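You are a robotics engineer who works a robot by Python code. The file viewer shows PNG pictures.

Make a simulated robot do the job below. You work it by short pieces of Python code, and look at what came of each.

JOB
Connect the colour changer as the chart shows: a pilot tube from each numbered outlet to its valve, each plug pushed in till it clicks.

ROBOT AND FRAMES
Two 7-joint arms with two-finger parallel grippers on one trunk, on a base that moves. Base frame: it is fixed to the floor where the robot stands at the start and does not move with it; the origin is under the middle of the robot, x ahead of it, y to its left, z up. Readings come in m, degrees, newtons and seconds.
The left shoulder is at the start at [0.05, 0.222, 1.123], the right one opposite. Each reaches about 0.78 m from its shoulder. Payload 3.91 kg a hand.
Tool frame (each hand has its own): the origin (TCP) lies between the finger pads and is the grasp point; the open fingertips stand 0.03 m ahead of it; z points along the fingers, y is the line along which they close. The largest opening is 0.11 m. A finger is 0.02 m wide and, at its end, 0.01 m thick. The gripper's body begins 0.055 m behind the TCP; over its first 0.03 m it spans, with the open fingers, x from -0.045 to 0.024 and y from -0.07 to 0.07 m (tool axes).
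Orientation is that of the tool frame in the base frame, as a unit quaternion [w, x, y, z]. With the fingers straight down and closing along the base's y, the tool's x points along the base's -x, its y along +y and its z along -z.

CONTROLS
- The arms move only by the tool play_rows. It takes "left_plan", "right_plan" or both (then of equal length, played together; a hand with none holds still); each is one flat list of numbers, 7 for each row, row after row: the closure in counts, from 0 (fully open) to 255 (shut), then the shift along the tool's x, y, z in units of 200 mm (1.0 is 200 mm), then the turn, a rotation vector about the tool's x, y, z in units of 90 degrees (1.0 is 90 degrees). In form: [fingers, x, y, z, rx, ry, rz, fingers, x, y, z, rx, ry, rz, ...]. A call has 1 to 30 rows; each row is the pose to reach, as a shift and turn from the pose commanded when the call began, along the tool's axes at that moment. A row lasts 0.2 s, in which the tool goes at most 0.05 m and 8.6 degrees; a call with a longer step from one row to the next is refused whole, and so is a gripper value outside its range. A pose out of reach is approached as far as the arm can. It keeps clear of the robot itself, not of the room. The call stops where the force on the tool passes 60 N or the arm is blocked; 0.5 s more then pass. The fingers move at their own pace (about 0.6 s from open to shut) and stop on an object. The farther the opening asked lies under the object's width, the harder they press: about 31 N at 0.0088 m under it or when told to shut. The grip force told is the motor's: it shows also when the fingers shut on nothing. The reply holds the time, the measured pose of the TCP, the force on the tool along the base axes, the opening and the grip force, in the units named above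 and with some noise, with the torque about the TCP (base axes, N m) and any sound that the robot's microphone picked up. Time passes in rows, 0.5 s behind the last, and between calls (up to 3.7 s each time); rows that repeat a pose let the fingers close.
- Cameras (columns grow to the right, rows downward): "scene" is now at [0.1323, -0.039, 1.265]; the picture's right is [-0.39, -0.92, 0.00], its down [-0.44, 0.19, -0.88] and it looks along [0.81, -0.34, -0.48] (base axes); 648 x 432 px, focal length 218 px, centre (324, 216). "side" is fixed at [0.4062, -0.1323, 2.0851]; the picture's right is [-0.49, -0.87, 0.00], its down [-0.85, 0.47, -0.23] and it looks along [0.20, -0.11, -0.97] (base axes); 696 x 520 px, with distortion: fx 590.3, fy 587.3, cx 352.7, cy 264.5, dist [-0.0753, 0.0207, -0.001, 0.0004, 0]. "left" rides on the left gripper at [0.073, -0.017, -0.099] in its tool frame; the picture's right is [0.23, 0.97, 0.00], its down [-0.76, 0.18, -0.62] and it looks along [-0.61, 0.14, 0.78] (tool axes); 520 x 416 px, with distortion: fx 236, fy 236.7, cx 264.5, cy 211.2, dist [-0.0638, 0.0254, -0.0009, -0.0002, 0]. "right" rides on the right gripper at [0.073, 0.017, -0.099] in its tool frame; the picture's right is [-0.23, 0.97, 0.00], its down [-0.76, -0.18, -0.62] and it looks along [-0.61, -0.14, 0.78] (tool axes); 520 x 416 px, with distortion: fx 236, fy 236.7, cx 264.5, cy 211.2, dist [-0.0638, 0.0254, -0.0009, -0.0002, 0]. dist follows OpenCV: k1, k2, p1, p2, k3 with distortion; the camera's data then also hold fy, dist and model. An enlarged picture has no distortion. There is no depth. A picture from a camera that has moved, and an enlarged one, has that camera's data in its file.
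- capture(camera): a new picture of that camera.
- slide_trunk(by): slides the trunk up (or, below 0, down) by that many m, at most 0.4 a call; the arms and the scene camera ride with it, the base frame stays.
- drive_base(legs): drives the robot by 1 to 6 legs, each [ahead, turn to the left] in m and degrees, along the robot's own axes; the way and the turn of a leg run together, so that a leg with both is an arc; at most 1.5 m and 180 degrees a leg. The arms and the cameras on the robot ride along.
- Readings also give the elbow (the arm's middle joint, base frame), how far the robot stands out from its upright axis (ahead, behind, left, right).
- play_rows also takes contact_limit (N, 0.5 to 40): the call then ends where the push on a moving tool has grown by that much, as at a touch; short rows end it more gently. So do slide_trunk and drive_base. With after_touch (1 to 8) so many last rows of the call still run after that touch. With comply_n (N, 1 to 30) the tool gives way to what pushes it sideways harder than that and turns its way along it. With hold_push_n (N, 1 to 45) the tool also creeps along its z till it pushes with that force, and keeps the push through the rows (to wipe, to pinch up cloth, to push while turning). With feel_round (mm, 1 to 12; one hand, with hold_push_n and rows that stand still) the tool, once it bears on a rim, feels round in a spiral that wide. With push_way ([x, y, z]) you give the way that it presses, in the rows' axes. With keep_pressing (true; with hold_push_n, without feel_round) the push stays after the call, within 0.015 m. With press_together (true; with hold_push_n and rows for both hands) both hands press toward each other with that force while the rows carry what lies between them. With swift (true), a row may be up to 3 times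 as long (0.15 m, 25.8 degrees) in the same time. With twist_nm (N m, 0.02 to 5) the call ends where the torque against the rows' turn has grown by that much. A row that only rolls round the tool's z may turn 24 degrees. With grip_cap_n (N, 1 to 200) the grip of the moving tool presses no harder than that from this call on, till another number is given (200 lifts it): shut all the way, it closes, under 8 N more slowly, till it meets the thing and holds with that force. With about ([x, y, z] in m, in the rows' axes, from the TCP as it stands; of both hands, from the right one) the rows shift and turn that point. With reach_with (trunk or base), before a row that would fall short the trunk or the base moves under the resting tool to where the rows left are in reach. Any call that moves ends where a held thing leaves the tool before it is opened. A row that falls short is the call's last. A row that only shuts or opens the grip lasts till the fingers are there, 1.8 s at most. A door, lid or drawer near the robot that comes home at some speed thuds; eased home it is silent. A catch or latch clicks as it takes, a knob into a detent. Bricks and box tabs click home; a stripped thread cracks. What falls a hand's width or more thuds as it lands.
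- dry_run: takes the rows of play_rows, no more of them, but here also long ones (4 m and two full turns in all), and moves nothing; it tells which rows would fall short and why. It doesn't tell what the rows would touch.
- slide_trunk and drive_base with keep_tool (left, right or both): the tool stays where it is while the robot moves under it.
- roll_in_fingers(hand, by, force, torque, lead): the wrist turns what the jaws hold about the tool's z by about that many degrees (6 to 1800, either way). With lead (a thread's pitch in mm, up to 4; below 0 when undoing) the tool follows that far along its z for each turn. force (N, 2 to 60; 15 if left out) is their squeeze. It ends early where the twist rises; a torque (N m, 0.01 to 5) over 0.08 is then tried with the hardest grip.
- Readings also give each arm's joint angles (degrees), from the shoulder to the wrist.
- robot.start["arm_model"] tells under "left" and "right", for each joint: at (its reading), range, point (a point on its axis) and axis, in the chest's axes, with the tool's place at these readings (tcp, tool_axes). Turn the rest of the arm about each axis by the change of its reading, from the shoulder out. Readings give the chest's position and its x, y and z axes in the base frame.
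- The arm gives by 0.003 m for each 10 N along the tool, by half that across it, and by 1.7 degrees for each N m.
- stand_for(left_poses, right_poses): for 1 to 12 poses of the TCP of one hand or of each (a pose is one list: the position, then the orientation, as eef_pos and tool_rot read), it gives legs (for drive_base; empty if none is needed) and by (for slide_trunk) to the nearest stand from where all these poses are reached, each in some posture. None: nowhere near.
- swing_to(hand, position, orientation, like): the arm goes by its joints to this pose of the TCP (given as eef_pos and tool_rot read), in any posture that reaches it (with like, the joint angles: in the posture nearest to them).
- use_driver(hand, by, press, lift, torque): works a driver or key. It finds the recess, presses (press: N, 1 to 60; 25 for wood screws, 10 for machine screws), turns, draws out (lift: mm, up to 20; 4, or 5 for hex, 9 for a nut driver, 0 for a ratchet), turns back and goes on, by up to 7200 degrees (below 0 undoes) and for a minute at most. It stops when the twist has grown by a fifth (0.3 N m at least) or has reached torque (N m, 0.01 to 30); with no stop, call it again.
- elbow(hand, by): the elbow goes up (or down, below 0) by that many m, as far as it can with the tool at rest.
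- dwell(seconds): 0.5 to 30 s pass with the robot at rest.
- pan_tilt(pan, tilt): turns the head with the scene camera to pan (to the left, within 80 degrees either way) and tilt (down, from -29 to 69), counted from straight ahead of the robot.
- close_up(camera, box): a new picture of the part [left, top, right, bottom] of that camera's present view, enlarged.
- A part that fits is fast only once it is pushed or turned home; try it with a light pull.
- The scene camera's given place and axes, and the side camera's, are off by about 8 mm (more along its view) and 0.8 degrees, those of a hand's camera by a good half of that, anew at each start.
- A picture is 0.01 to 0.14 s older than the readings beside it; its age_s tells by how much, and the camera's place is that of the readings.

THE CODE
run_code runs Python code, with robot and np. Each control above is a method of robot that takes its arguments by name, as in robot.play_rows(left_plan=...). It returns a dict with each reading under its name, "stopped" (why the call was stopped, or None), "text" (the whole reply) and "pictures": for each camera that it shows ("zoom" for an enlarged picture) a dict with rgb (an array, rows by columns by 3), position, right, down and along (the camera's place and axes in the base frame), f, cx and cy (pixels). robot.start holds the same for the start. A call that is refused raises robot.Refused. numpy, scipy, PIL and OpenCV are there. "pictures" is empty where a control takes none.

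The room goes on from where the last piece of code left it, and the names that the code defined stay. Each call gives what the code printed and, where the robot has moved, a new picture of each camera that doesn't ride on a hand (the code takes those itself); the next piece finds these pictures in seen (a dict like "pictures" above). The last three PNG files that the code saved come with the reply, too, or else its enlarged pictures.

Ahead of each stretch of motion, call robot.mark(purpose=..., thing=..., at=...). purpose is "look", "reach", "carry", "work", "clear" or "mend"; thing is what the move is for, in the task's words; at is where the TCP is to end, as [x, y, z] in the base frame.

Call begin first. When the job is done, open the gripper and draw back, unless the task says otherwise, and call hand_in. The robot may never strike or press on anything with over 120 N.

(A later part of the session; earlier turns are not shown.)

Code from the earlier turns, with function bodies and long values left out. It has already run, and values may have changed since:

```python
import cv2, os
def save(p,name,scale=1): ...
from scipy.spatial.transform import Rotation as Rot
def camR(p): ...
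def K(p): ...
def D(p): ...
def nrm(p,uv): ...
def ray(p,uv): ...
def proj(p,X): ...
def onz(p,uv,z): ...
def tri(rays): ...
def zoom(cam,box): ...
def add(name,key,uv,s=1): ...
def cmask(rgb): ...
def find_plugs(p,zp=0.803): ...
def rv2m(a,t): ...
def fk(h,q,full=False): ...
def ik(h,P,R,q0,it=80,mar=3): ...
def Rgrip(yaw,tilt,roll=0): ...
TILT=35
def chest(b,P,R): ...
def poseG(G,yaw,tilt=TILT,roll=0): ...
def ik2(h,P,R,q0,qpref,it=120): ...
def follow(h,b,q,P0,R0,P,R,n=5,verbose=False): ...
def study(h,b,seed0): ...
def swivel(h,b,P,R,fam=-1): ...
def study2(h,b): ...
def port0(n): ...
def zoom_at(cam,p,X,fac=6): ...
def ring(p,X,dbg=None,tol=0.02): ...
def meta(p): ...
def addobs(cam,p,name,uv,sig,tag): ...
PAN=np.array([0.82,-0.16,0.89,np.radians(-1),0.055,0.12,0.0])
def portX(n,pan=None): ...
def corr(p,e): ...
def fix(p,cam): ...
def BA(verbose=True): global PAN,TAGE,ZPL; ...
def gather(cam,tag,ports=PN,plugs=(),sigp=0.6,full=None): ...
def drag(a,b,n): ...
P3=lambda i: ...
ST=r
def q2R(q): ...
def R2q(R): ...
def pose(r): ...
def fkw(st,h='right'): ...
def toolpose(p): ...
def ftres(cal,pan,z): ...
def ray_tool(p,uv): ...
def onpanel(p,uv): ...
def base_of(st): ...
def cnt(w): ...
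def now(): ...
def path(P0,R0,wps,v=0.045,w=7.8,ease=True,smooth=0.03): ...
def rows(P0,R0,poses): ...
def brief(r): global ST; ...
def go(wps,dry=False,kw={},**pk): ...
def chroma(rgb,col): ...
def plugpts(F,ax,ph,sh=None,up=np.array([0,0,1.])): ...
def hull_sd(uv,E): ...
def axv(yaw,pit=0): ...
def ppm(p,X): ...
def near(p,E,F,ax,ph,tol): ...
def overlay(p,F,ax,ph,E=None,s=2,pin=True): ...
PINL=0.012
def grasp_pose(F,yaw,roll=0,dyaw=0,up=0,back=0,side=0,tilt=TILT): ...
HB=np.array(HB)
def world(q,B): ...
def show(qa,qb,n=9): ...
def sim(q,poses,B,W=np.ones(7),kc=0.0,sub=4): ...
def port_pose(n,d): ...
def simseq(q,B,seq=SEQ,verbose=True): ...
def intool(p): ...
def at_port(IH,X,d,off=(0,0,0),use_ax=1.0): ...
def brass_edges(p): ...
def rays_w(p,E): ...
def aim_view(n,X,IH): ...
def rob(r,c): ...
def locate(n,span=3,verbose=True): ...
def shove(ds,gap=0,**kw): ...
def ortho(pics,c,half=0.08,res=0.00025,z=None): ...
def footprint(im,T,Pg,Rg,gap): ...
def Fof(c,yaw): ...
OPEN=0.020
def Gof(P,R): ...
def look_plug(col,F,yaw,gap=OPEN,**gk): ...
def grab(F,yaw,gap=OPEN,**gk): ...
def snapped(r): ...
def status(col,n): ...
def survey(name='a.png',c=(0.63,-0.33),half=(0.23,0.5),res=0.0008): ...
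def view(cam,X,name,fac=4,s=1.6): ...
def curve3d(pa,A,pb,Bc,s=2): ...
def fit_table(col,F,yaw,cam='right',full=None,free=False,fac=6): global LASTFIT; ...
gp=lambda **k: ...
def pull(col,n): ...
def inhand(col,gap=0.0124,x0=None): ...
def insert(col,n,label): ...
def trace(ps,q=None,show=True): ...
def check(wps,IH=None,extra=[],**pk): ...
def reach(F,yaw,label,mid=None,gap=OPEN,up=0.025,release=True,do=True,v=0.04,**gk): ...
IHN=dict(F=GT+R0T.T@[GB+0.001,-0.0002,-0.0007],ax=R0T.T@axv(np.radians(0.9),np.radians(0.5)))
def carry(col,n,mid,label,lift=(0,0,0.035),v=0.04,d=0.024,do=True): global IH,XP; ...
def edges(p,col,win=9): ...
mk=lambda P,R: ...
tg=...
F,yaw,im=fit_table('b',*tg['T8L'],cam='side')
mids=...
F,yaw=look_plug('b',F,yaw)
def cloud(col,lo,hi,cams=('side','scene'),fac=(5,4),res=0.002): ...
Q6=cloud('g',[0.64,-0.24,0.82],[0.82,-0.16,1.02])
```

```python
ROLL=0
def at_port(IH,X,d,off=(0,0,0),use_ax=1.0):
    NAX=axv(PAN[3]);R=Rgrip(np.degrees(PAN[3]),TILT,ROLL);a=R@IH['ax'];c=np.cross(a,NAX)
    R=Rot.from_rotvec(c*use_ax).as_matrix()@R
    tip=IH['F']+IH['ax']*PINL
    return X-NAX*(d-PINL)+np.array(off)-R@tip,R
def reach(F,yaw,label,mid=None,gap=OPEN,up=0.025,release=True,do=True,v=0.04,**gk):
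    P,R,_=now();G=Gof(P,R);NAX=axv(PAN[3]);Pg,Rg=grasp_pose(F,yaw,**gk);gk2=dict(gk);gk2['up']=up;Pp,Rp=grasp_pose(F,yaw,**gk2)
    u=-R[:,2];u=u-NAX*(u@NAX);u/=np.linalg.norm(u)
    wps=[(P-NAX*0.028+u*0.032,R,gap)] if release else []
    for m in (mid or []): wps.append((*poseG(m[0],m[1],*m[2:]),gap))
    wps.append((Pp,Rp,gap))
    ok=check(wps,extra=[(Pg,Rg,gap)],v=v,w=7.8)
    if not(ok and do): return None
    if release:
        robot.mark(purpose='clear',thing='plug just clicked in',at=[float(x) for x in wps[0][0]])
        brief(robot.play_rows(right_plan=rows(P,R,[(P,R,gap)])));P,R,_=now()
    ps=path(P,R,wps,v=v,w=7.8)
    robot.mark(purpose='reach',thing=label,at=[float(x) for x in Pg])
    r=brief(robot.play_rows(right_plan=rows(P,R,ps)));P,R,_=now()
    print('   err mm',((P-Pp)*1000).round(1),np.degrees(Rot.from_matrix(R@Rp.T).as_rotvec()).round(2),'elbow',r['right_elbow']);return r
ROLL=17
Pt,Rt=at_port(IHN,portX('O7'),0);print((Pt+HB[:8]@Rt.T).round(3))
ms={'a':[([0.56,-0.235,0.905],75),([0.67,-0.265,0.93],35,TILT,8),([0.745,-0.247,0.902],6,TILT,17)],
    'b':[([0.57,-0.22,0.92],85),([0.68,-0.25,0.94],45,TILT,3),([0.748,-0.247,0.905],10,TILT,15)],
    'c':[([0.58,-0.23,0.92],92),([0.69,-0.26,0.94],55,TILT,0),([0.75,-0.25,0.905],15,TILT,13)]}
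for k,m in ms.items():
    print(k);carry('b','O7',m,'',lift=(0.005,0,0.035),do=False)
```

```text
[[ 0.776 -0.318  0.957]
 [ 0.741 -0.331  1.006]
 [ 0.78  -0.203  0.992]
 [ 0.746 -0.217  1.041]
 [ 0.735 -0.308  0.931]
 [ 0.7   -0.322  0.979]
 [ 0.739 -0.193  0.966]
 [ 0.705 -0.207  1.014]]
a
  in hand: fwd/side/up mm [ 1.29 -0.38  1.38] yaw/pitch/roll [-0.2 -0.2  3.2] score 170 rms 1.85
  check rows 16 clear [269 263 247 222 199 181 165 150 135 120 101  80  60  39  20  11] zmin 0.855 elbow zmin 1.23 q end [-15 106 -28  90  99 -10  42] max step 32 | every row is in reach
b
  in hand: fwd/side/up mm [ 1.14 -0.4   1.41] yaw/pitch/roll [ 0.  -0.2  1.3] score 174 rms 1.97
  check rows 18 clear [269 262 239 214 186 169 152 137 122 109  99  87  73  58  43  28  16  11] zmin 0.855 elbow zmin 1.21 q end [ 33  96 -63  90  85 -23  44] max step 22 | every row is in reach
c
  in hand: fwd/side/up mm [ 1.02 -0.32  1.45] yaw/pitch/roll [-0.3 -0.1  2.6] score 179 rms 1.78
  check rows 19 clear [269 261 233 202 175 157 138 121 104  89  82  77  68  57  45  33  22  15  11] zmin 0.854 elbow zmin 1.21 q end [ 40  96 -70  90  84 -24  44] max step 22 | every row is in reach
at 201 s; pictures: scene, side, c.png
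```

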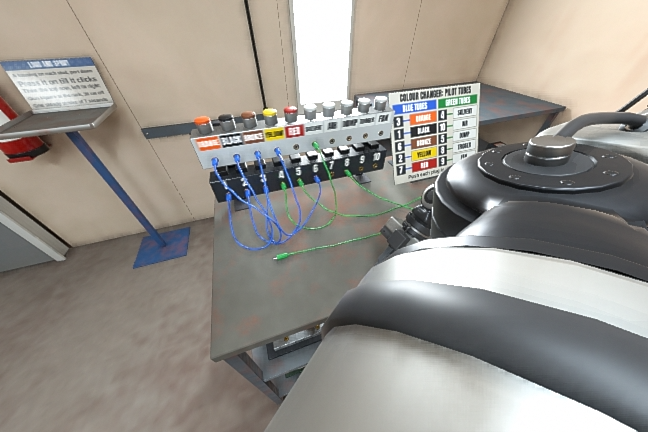

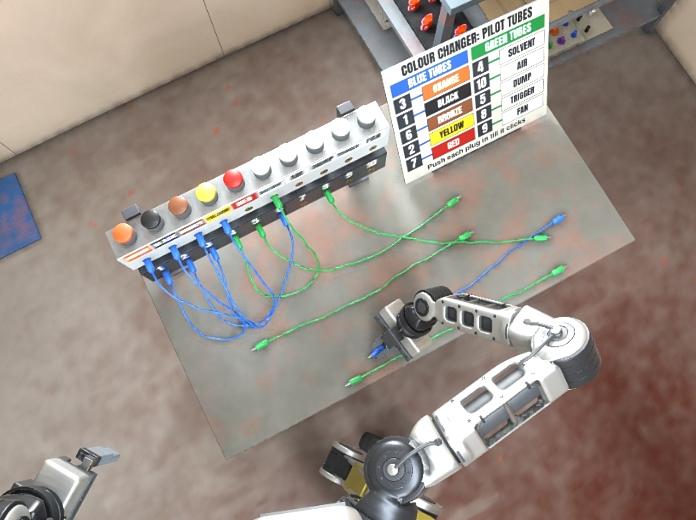

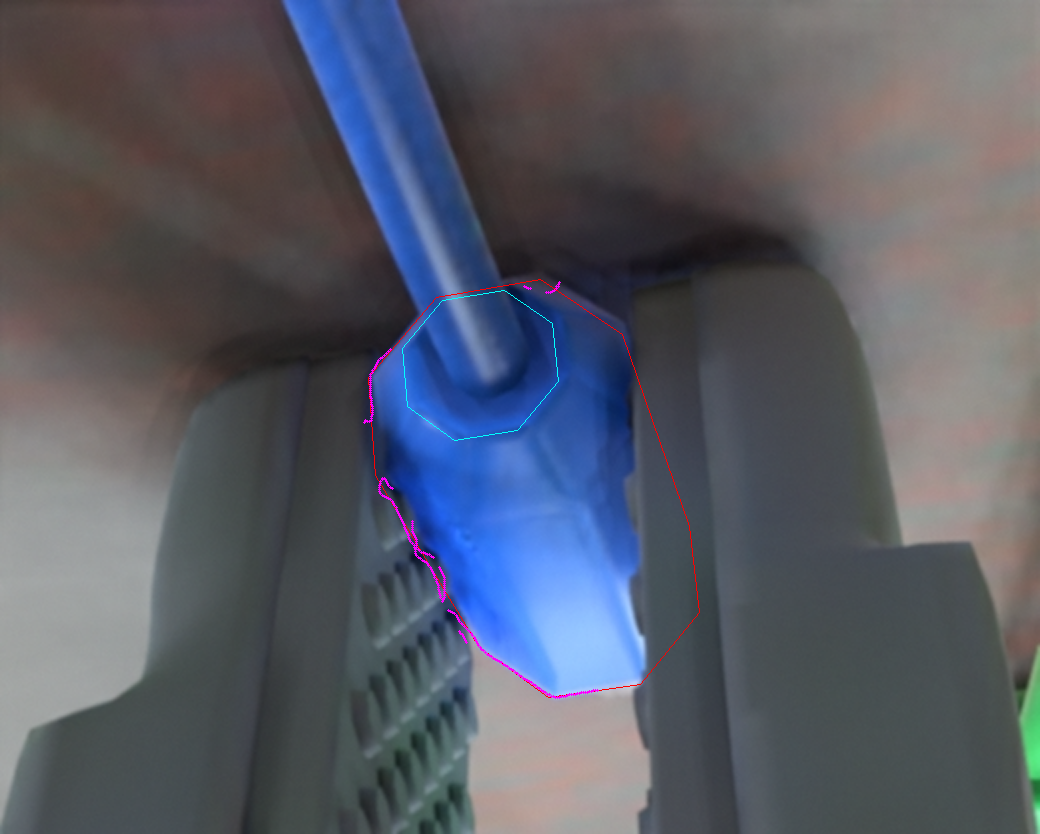

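```python
ok=carry('b','O7',ms['c'],'blue tube to outlet 7',lift=(0.005,0,0.035))
```

```text
in hand: fwd/side/up mm [ 1.21 -0.41  1.4 ] yaw/pitch/roll [-0.  -0.3  2. ] score 179 rms 1.87
  check rows 19 clear [269 261 233 202 175 157 138 121 104  89  82  77  68  57  45  33  22  15  11] zmin 0.854 elbow zmin 1.21 q end [ 40  96 -70  90  84 -24  44] max step 22 | every row is in reach
t 204.5 stop stopped in row 15 (right hand): the held thing left the tool; the commanded pose is now the measured one F [-0.2, -0.3, 0.2] gap 0.0001 grip 21.1 q [ 58 110 -89  99 123 -27 -26] chest z 1.1932 ["right joints allow a turn about the tool's z of: [230.0, -150.0]", 'heard: thud', 'stopped in row 15 (right hand): the held thing left the tool; the commanded pose is now the measured one']
   rows 19 err mm [-48.7 -20.1  23.5] deg [-7.97 -4.24 32.1 ]
  in hand: fwd/side/up mm [ 0.8 -0.2 -1. ] yaw/pitch/roll [0.9 0.5 2. ] score 0 rms 99.00
  port O7 offset mm [-0.19  0.04 -0.3 ] pts [('O4', 81, 0.18), ('O5', 147, 0.11), ('O6', 56, 0.09), ('O7', 60, 0.11), ('O8', 218, 0.09), ('O9', 360, 0.08), ('O10', 443, 0.04)]
  tip to port: along -66.64 lat -3.87 up 24.42 mm; axis yaw 32.3 pitch 2.0
at 205 s; pictures: scene, side, c.png, a.png, b.png
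```

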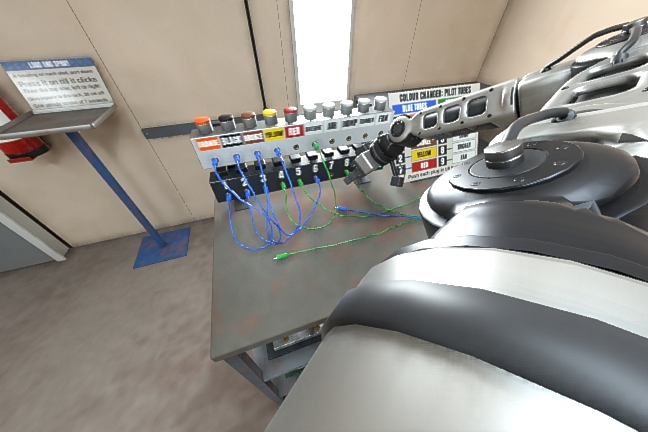

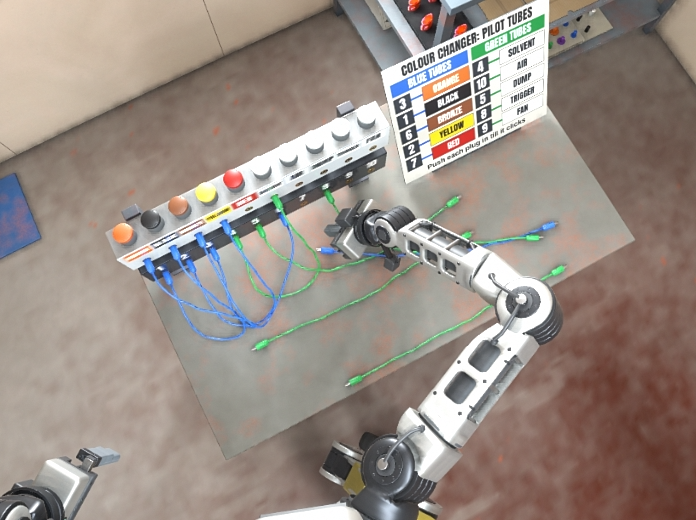

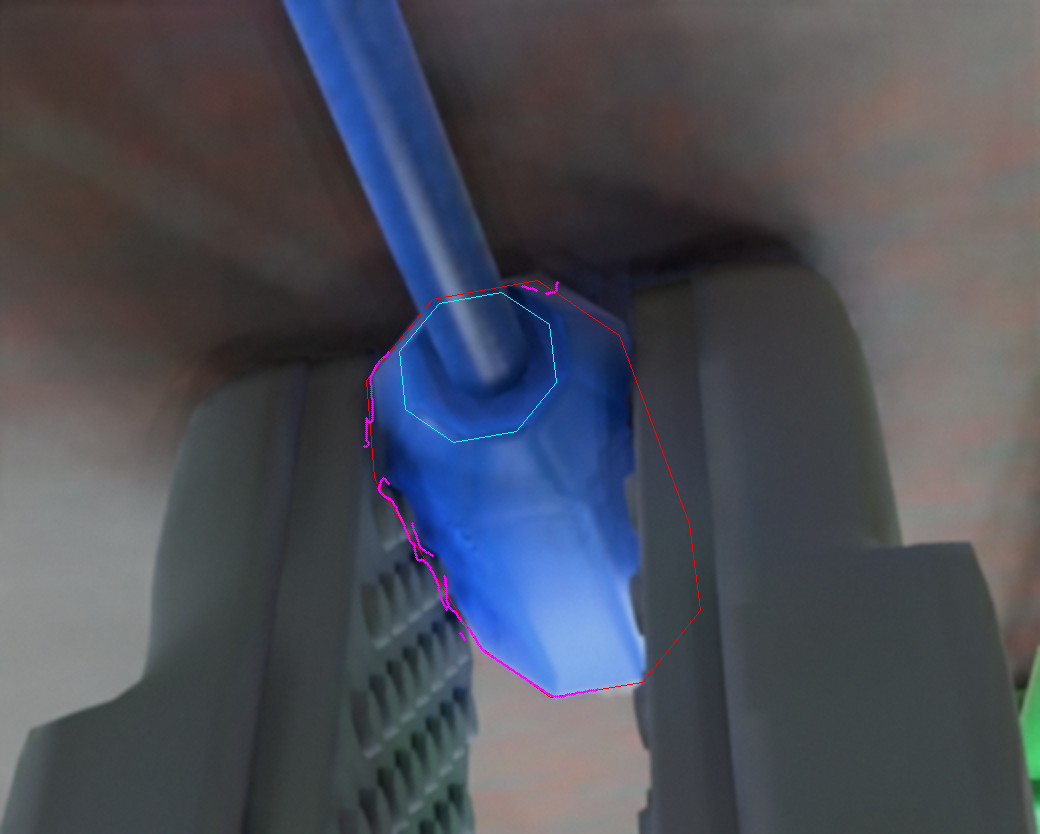

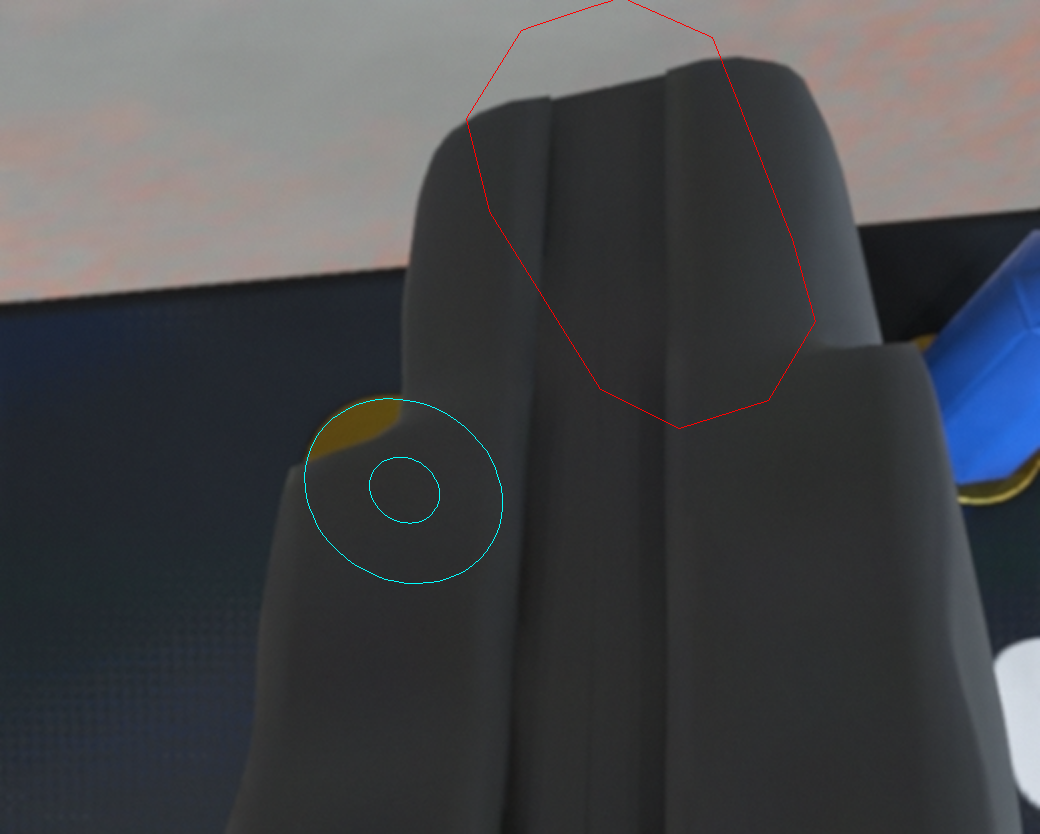

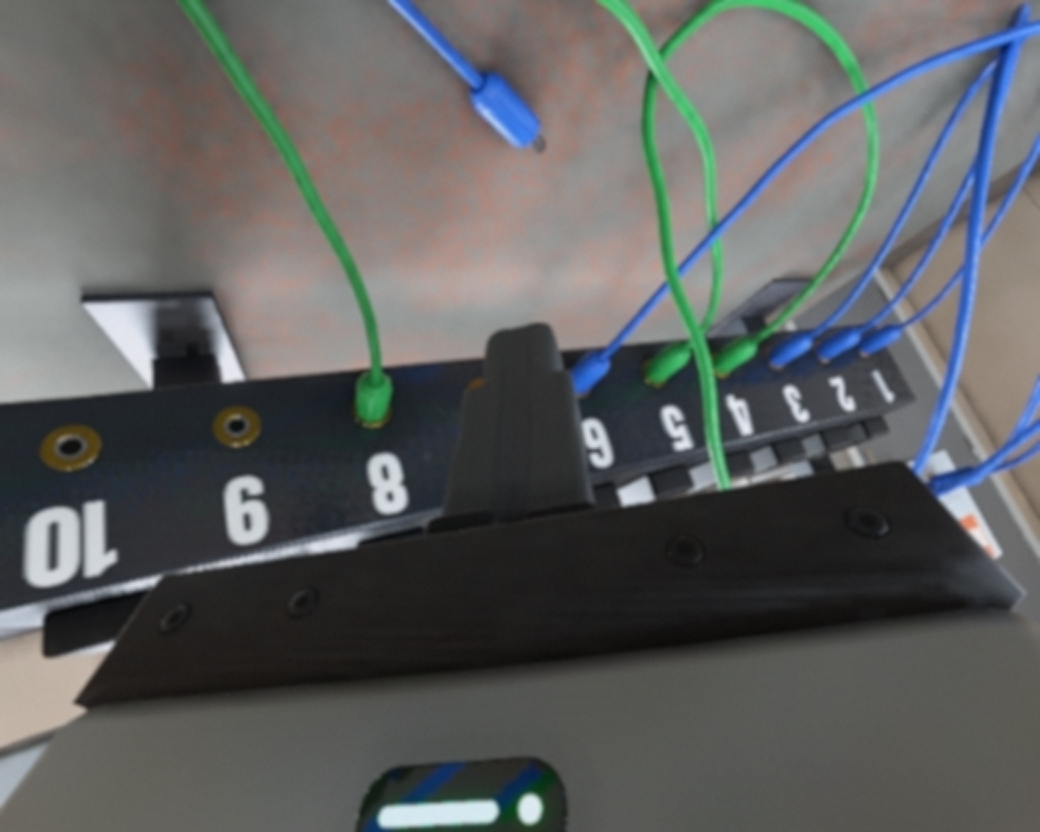

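```python
print(ST['text'])
survey('a.png')
view('side',[0.53,-0.65,0.825],'b.png',6)
view('scene',[0.68,-0.3,0.84],'c.png',4);
```

```text
t: 204.5
left_eef_pos: [0.4618, 0.2299, 1.3257]
left_tool_rot: [0.0, -0.296, 0.955, 0.0]
left_wrist_force: [0.2, -0.3, 0.1]
left_ft_torque: [-0.03, -0.02, -0.01]
left_finger_gap: 0.1102
left_grasp_force: 0.0
left_joint angles: [129.2, 1.1, -83.9, 56.6, -58.2, 115.2, -114.9]
left_elbow: [0.2322, 0.3487, 1.3816]
right_eef_pos: [0.7166, -0.2642, 0.9424]
right_tool_rot: [0.283, -0.227, 0.92, 0.148]
right_wrist_force: [-0.2, -0.3, 0.2]
right_ft_torque: [0.0, 0.0, 0.01]
right_finger_gap: 0.0001
right_grasp_force: 21.1
right_joint angles: [58.0, 109.8, -88.8, 99.1, 123.3, -26.8, -26.0]
right_elbow: [0.3937, -0.4149, 1.2376]
right joints allow a turn about the tool's z of: [230.0, -150.0]
trunk travel left (down, up): [-0.435, 0.048]
robot x, y, heading: [0.121, 0.0124, 34.4]
stands out: [0.448, 0.293, 0.293, 0.634]
chest position: [0.1197, 0.016, 1.1932]
chest axes: [[0.8253, 0.5648, 0.0005], [-0.5648, 0.8253, -0.0001], [-0.0004, -0.0002, 1.0]]
head pan, tilt: [-55.0, 44.0]
heard: thud
stopped in row 15 (right hand): the held thing left the tool; the commanded pose is now the measured one
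   b [ 0.718 -0.237] yaw 54 area 381
   g [ 0.681 -0.536] yaw -81 area 426
   g [ 0.604 -0.016] yaw 89 area 438
   b [ 0.528 -0.695] yaw -98 area 435
   g [ 0.523 -0.649] yaw -115 area 454
   g [ 0.442 -0.154] yaw 89 area 435
   g [ 0.432 -0.656] yaw -90 area 467
at 205 s; pictures: a.png, b.png, c.png
```

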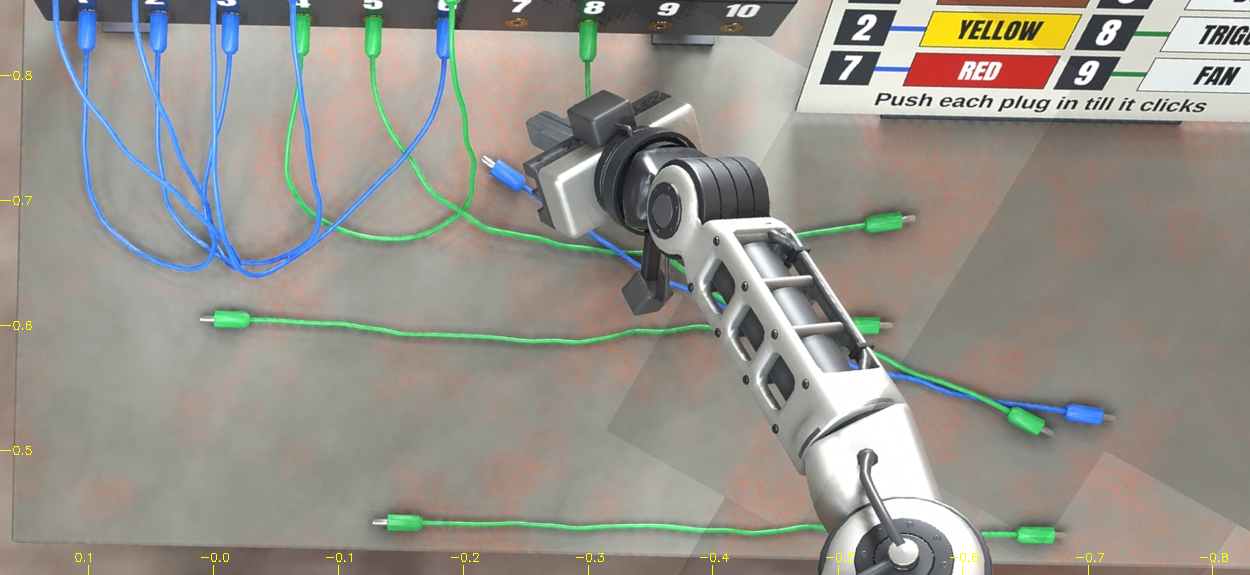

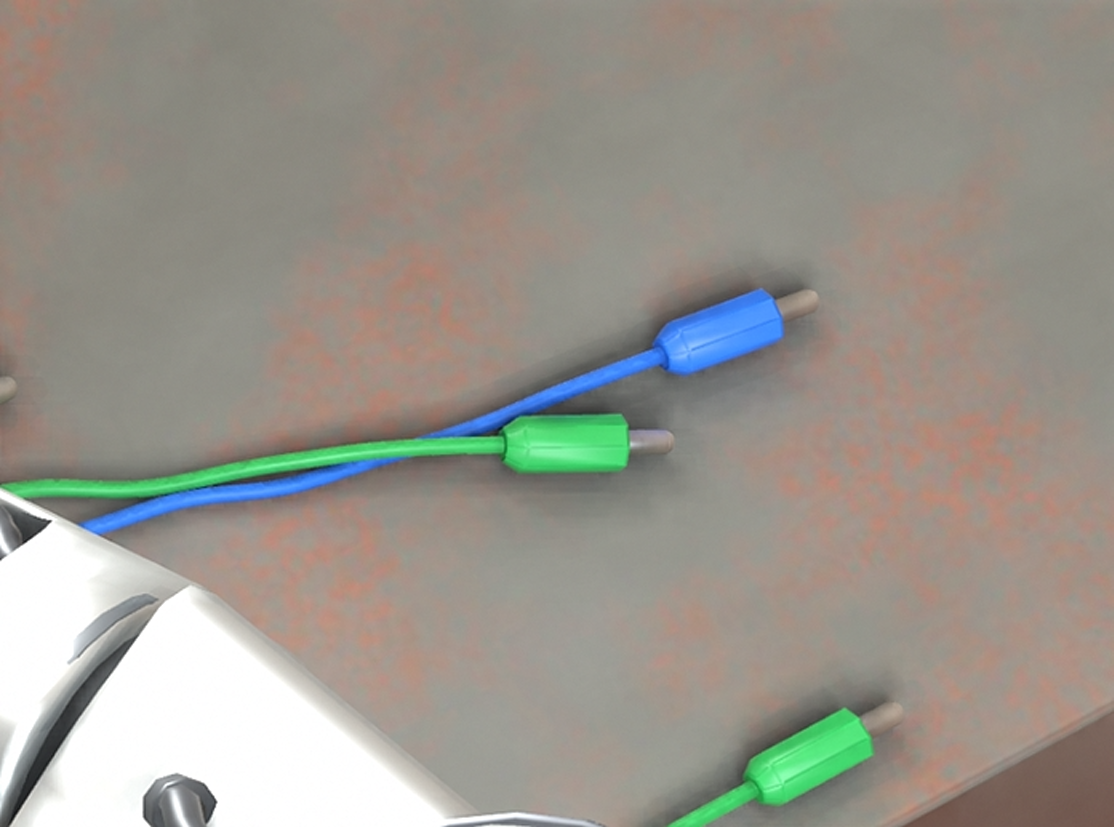

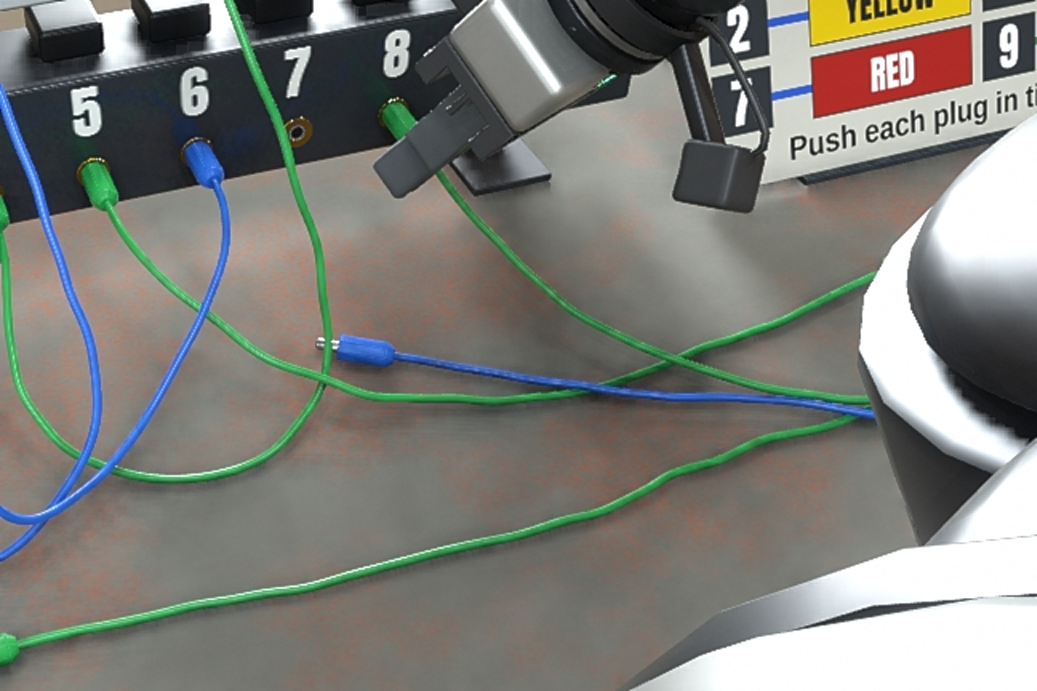

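```python
P,R,pc=now()
F,yaw,im=fit_table('b',Fof((0.718,-0.237),55),55,cam='side');save(im,'c.png')
F,yaw,im=fit_table('b',F,yaw,full=pc)
Pg,Rg=grasp_pose(F,yaw);Pp,Rp=grasp_pose(F,yaw,up=0.022,back=0.004)
wps=[(Pp+[0,-0.003,0.025],Rp,OPEN),(Pp,Rp,OPEN)]
if check(wps,extra=[(Pg,Rg,OPEN)],v=0.025,w=7):
    robot.mark(purpose='mend',thing='fallen blue plug for outlet 7',at=[float(x) for x in Pg])
    r=go(wps,v=0.025,w=7)
    F,yaw=look_plug('b',F,yaw)
```

```text
fit side F [ 0.726  -0.225   0.8249] yaw 55.3 pitch -0.0 roll 0.0 n 187 rms 0.46
  fit right F [ 0.7253 -0.2257  0.8249] yaw 55.2 pitch 0.0 roll -0.0 n 492 rms 0.75
  check rows 7 clear [67 68 68 66 65 65 65] zmin 0.842 elbow zmin 1.19 q end [  69   98 -111   87  143  -26  -73] max step 10 | every row is in reach
t 206.3 stop None F [0.3, 0.2, 0.3] gap 0.0199 grip 0.1 q [  68  101 -106   90  138  -29  -67] chest z 1.1932 ["right joints allow a turn about the tool's z of: [250.0, -110.0]"]
   rows 7 err mm [ 1.4 -0.2 -1.1] deg [ 0.07  0.16 -0.24]
  fit right F [ 0.7257 -0.2262  0.8247] yaw 55.0 pitch 0.2 roll -1.2 n 487 rms 0.66
at 206 s; pictures: scene, side, c.png, a.png, b.png
```

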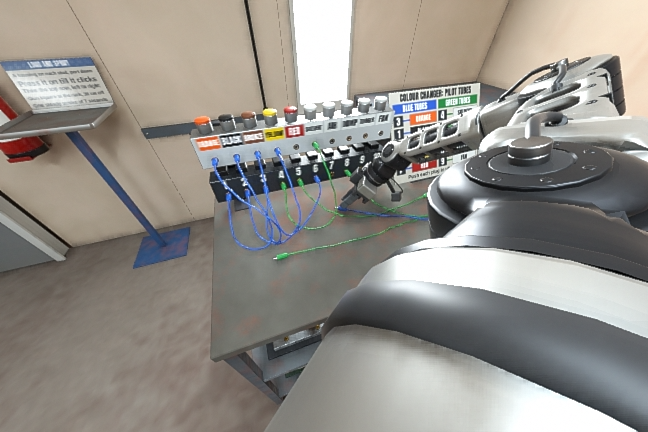

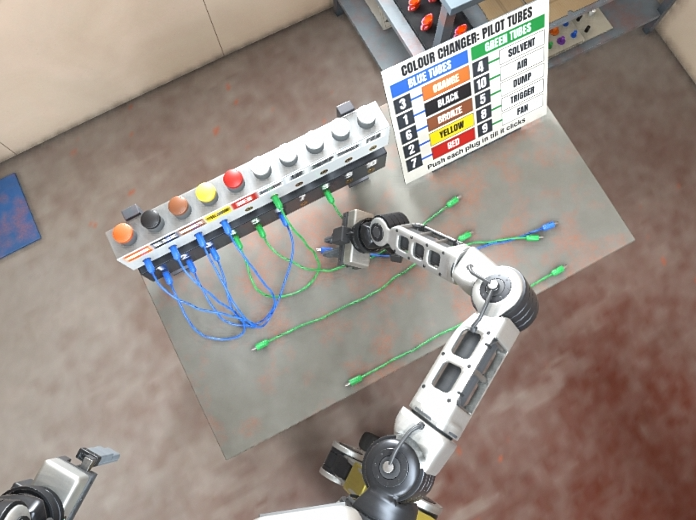

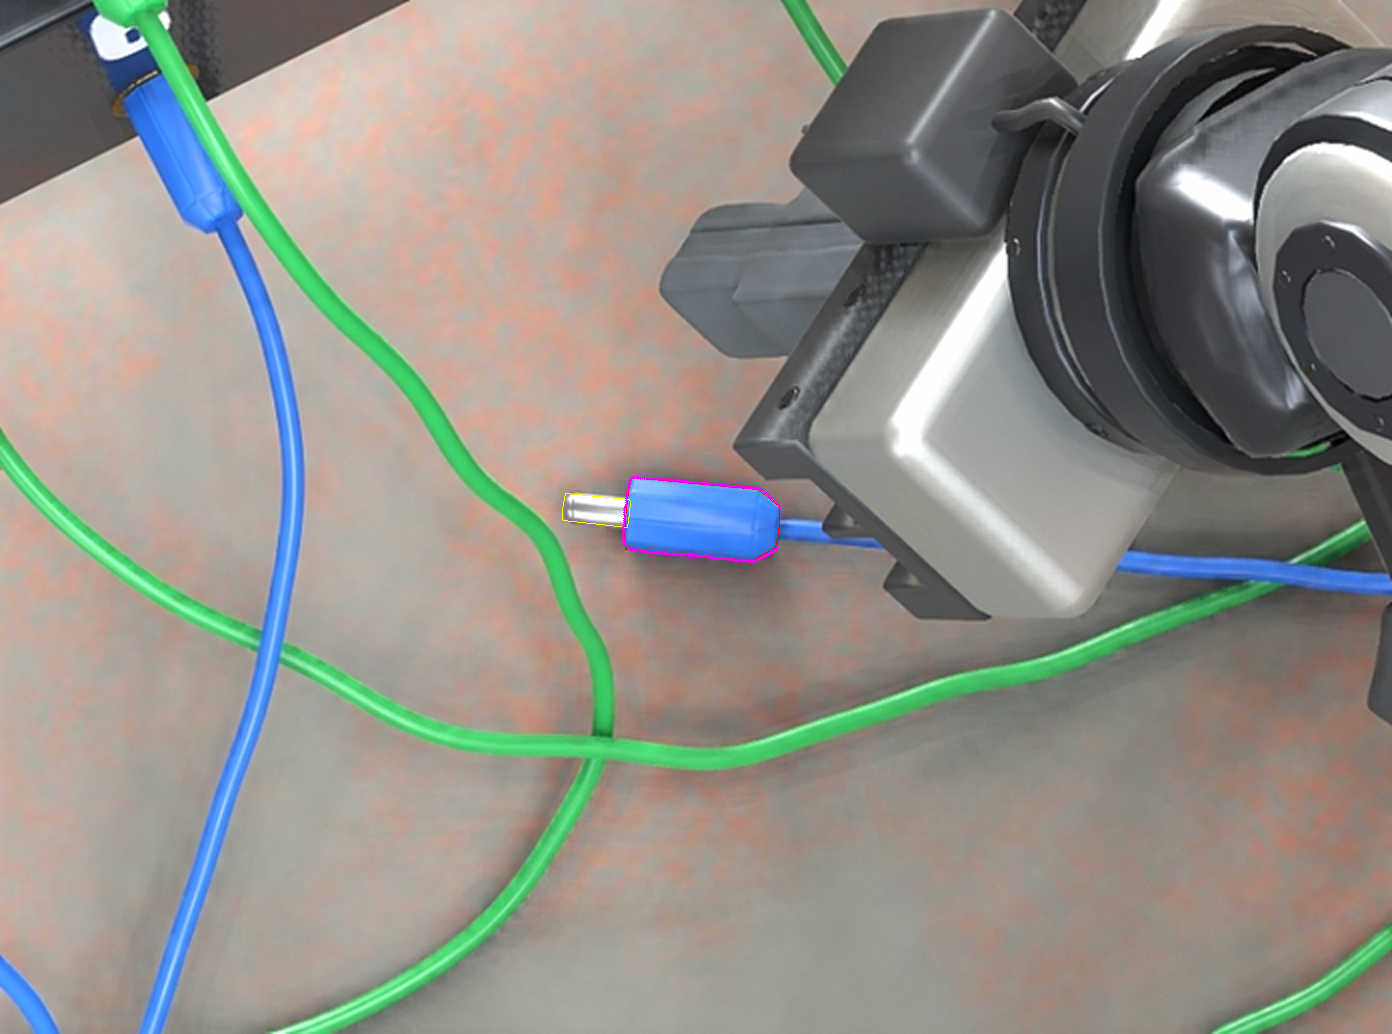

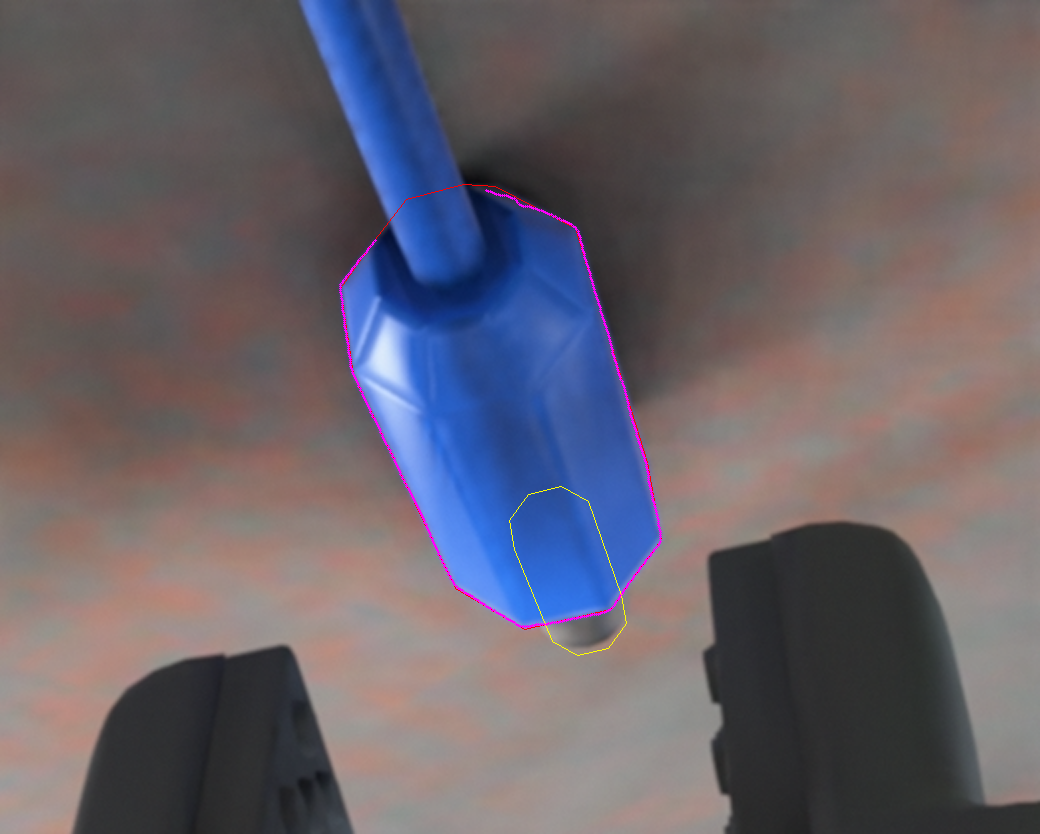

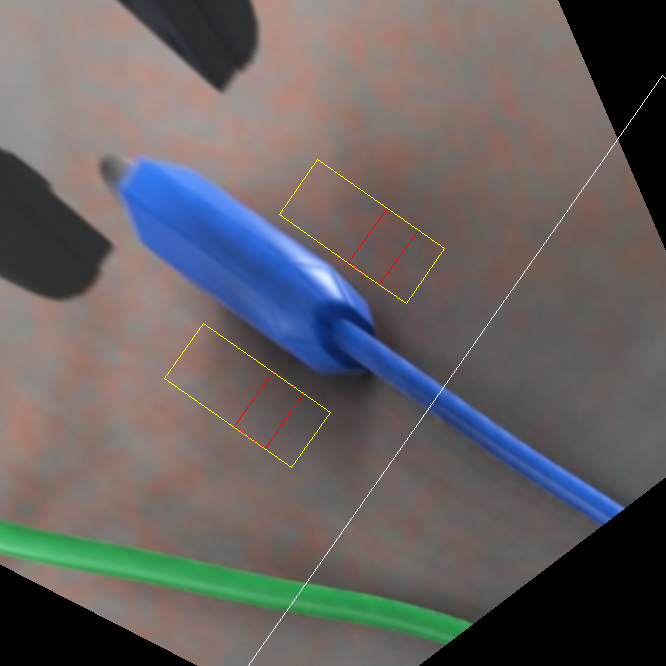

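```python
def grab2(col,F,yaw,gap=OPEN,**gk):
    P,R,_=now();Pg,Rg=grasp_pose(F,yaw,**gk);h=(P-Pg)[2]
    ps=path(P,R,[(Pg+[0,0,h*0.6],Rg,gap),(Pg,Rg,gap)],v=0.012,w=4)
    r=brief(robot.play_rows(right_plan=rows(P,R,ps)))
    P,R,pc=now();F2,y2,im=fit_table(col,F,yaw,full=pc,free=True);save(im,'a.png')
    P2,R2=grasp_pose(F2,y2,**gk);d=P2-P;ax=axv(np.radians(y2))
    print('  left to go: along %.1f side %.1f up %.1f mm, yaw %.1f'%(d@ax*1e3,(d[1]*ax[0]-d[0]*ax[1])*1e3,d[2]*1e3,y2-yaw))
    if np.linalg.norm(d)>0.005 or LASTFIT['rms']>1.3 or np.linalg.norm(r['right_wrist_force'])>4: print('NOT CLOSED');return None
    d=ax*(d@ax)+[0,0,np.clip(d[2],-0.0006,0.001)]
    return brief(robot.play_rows(right_plan=rows(P,R,([(P+d,R,gap)] if np.linalg.norm(d)>0.0008 else [])+[(P+d,R,0)])))
r=grab2('b',F,yaw,back=-0.0003)
mid=[([0.735,-0.25,0.89],30,TILT,7),([0.758,-0.243,0.897],8,TILT,15)]
if r: carry('b','O7',mid,'',lift=(0.003,-0.004,0.03),do=False,v=0.03)
```

```text
t 207.4 stop None F [-0.1, -0.3, -0.4] gap 0.0199 grip 0.0 q [  69   98 -110   87  143  -26  -72] chest z 1.1927 ["right joints allow a turn about the tool's z of: [260.0, -110.0]"]
  fit right F [ 0.7282 -0.2239  0.8251] yaw 55.4 pitch 1.1 roll -0.0 n 484 rms 0.91
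  left to go: along 2.4 side -0.2 up -2.0 mm, yaw 0.4
t 208.1 stop None F [-0.4, 0.1, 0.0] gap 0.0113 grip 30.6 q [  69   98 -110   87  143  -27  -73] chest z 1.1927 ["right joints allow a turn about the tool's z of: [260.0, -110.0]"]
  in hand: fwd/side/up mm [-0.4  -0.25 -0.48] yaw/pitch/roll [0.4 0.8 0.1] score 233 rms 1.24
  check rows 11 clear [60 58 58 60 58 52 43 34 24 15 11] zmin 0.848 elbow zmin 1.20 q end [ 42  96 -71  90  84 -24  44] max step 20 | every row is in reach
at 208 s; pictures: scene, side, a.png, c.png
```

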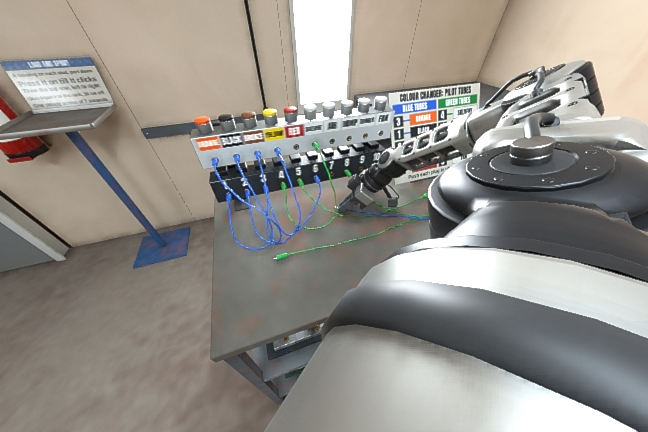

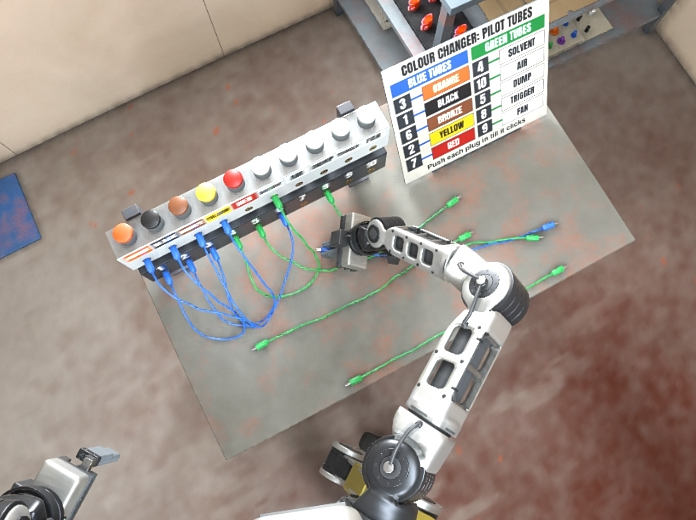

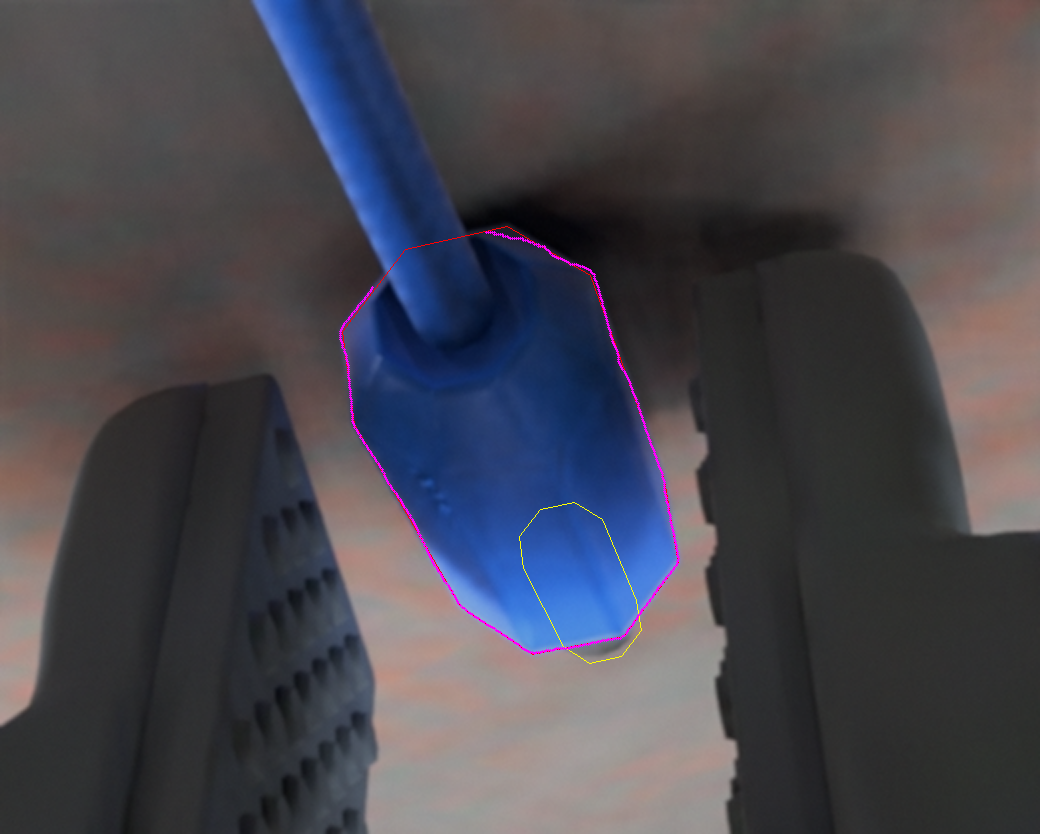

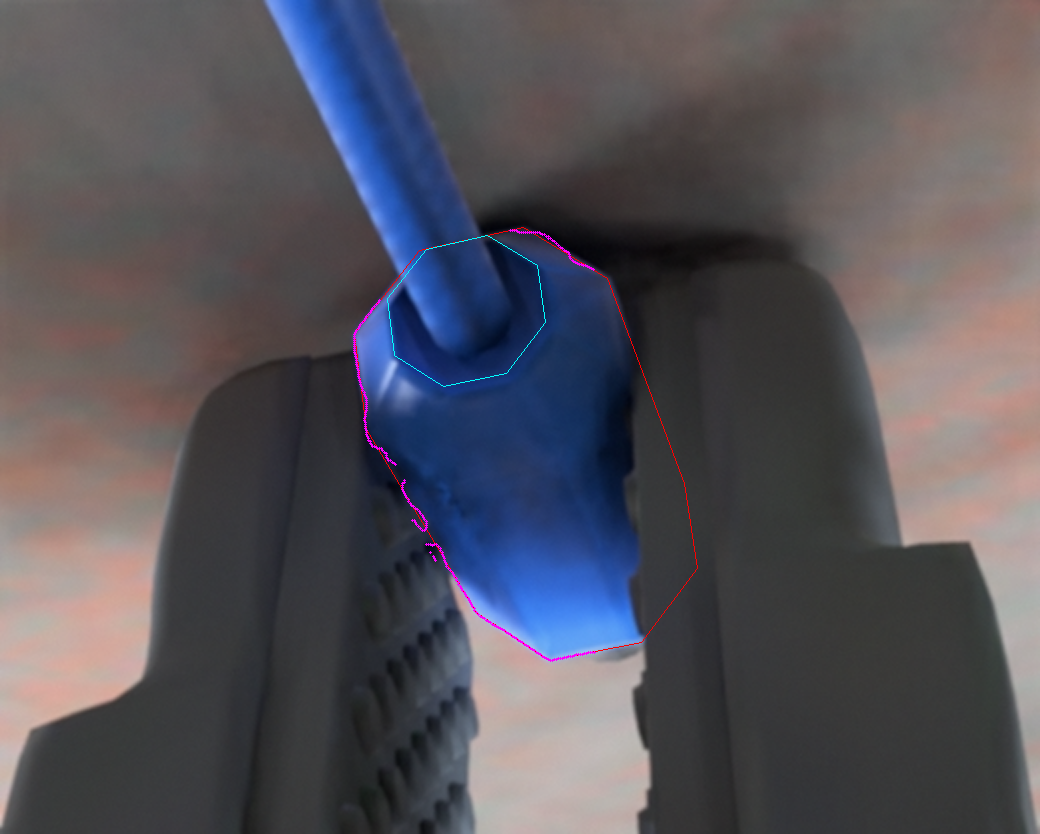

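```python
ok=carry('b','O7',mid,'blue tube to outlet 7',lift=(0.003,-0.004,0.03),v=0.03)
```

```text
in hand: fwd/side/up mm [-0.43 -0.25 -0.47] yaw/pitch/roll [0.4 0.8 0. ] score 233 rms 1.29
  check rows 11 clear [60 58 58 60 58 52 43 34 24 15 11] zmin 0.848 elbow zmin 1.20 q end [ 42  96 -71  90  84 -24  44] max step 20 | every row is in reach
t 210.8 stop None F [0.0, -0.6, 0.3] gap 0.0113 grip 31.3 q [ 42 100 -75  98  74 -21  55] chest z 1.1927 ["right joints allow a turn about the tool's z of: [120.0, -360.0]"]
   rows 11 err mm [-0.1  1.5  0.2] deg [-0.46 -0.21  0.07]
  in hand: fwd/side/up mm [ 0.58 -0.37 -1.  ] yaw/pitch/roll [0.4 1.  0.5] score 241 rms 0.91
  port O7 offset mm [ 1.29 -0.87  1.44] pts [('O4', 274, 0.1), ('O5', 263, 0.08), ('O6', 268, 0.09), ('O7', 126, 0.06), ('O8', 112, 0.12), ('O9', 335, 0.04), ('O10', 155, 0.05)]
  tip to port: along -12.74 lat 1.05 up -1.09 mm; axis yaw -0.5 pitch 0.6
at 211 s; pictures: scene, side, c.png, a.png, b.png
```

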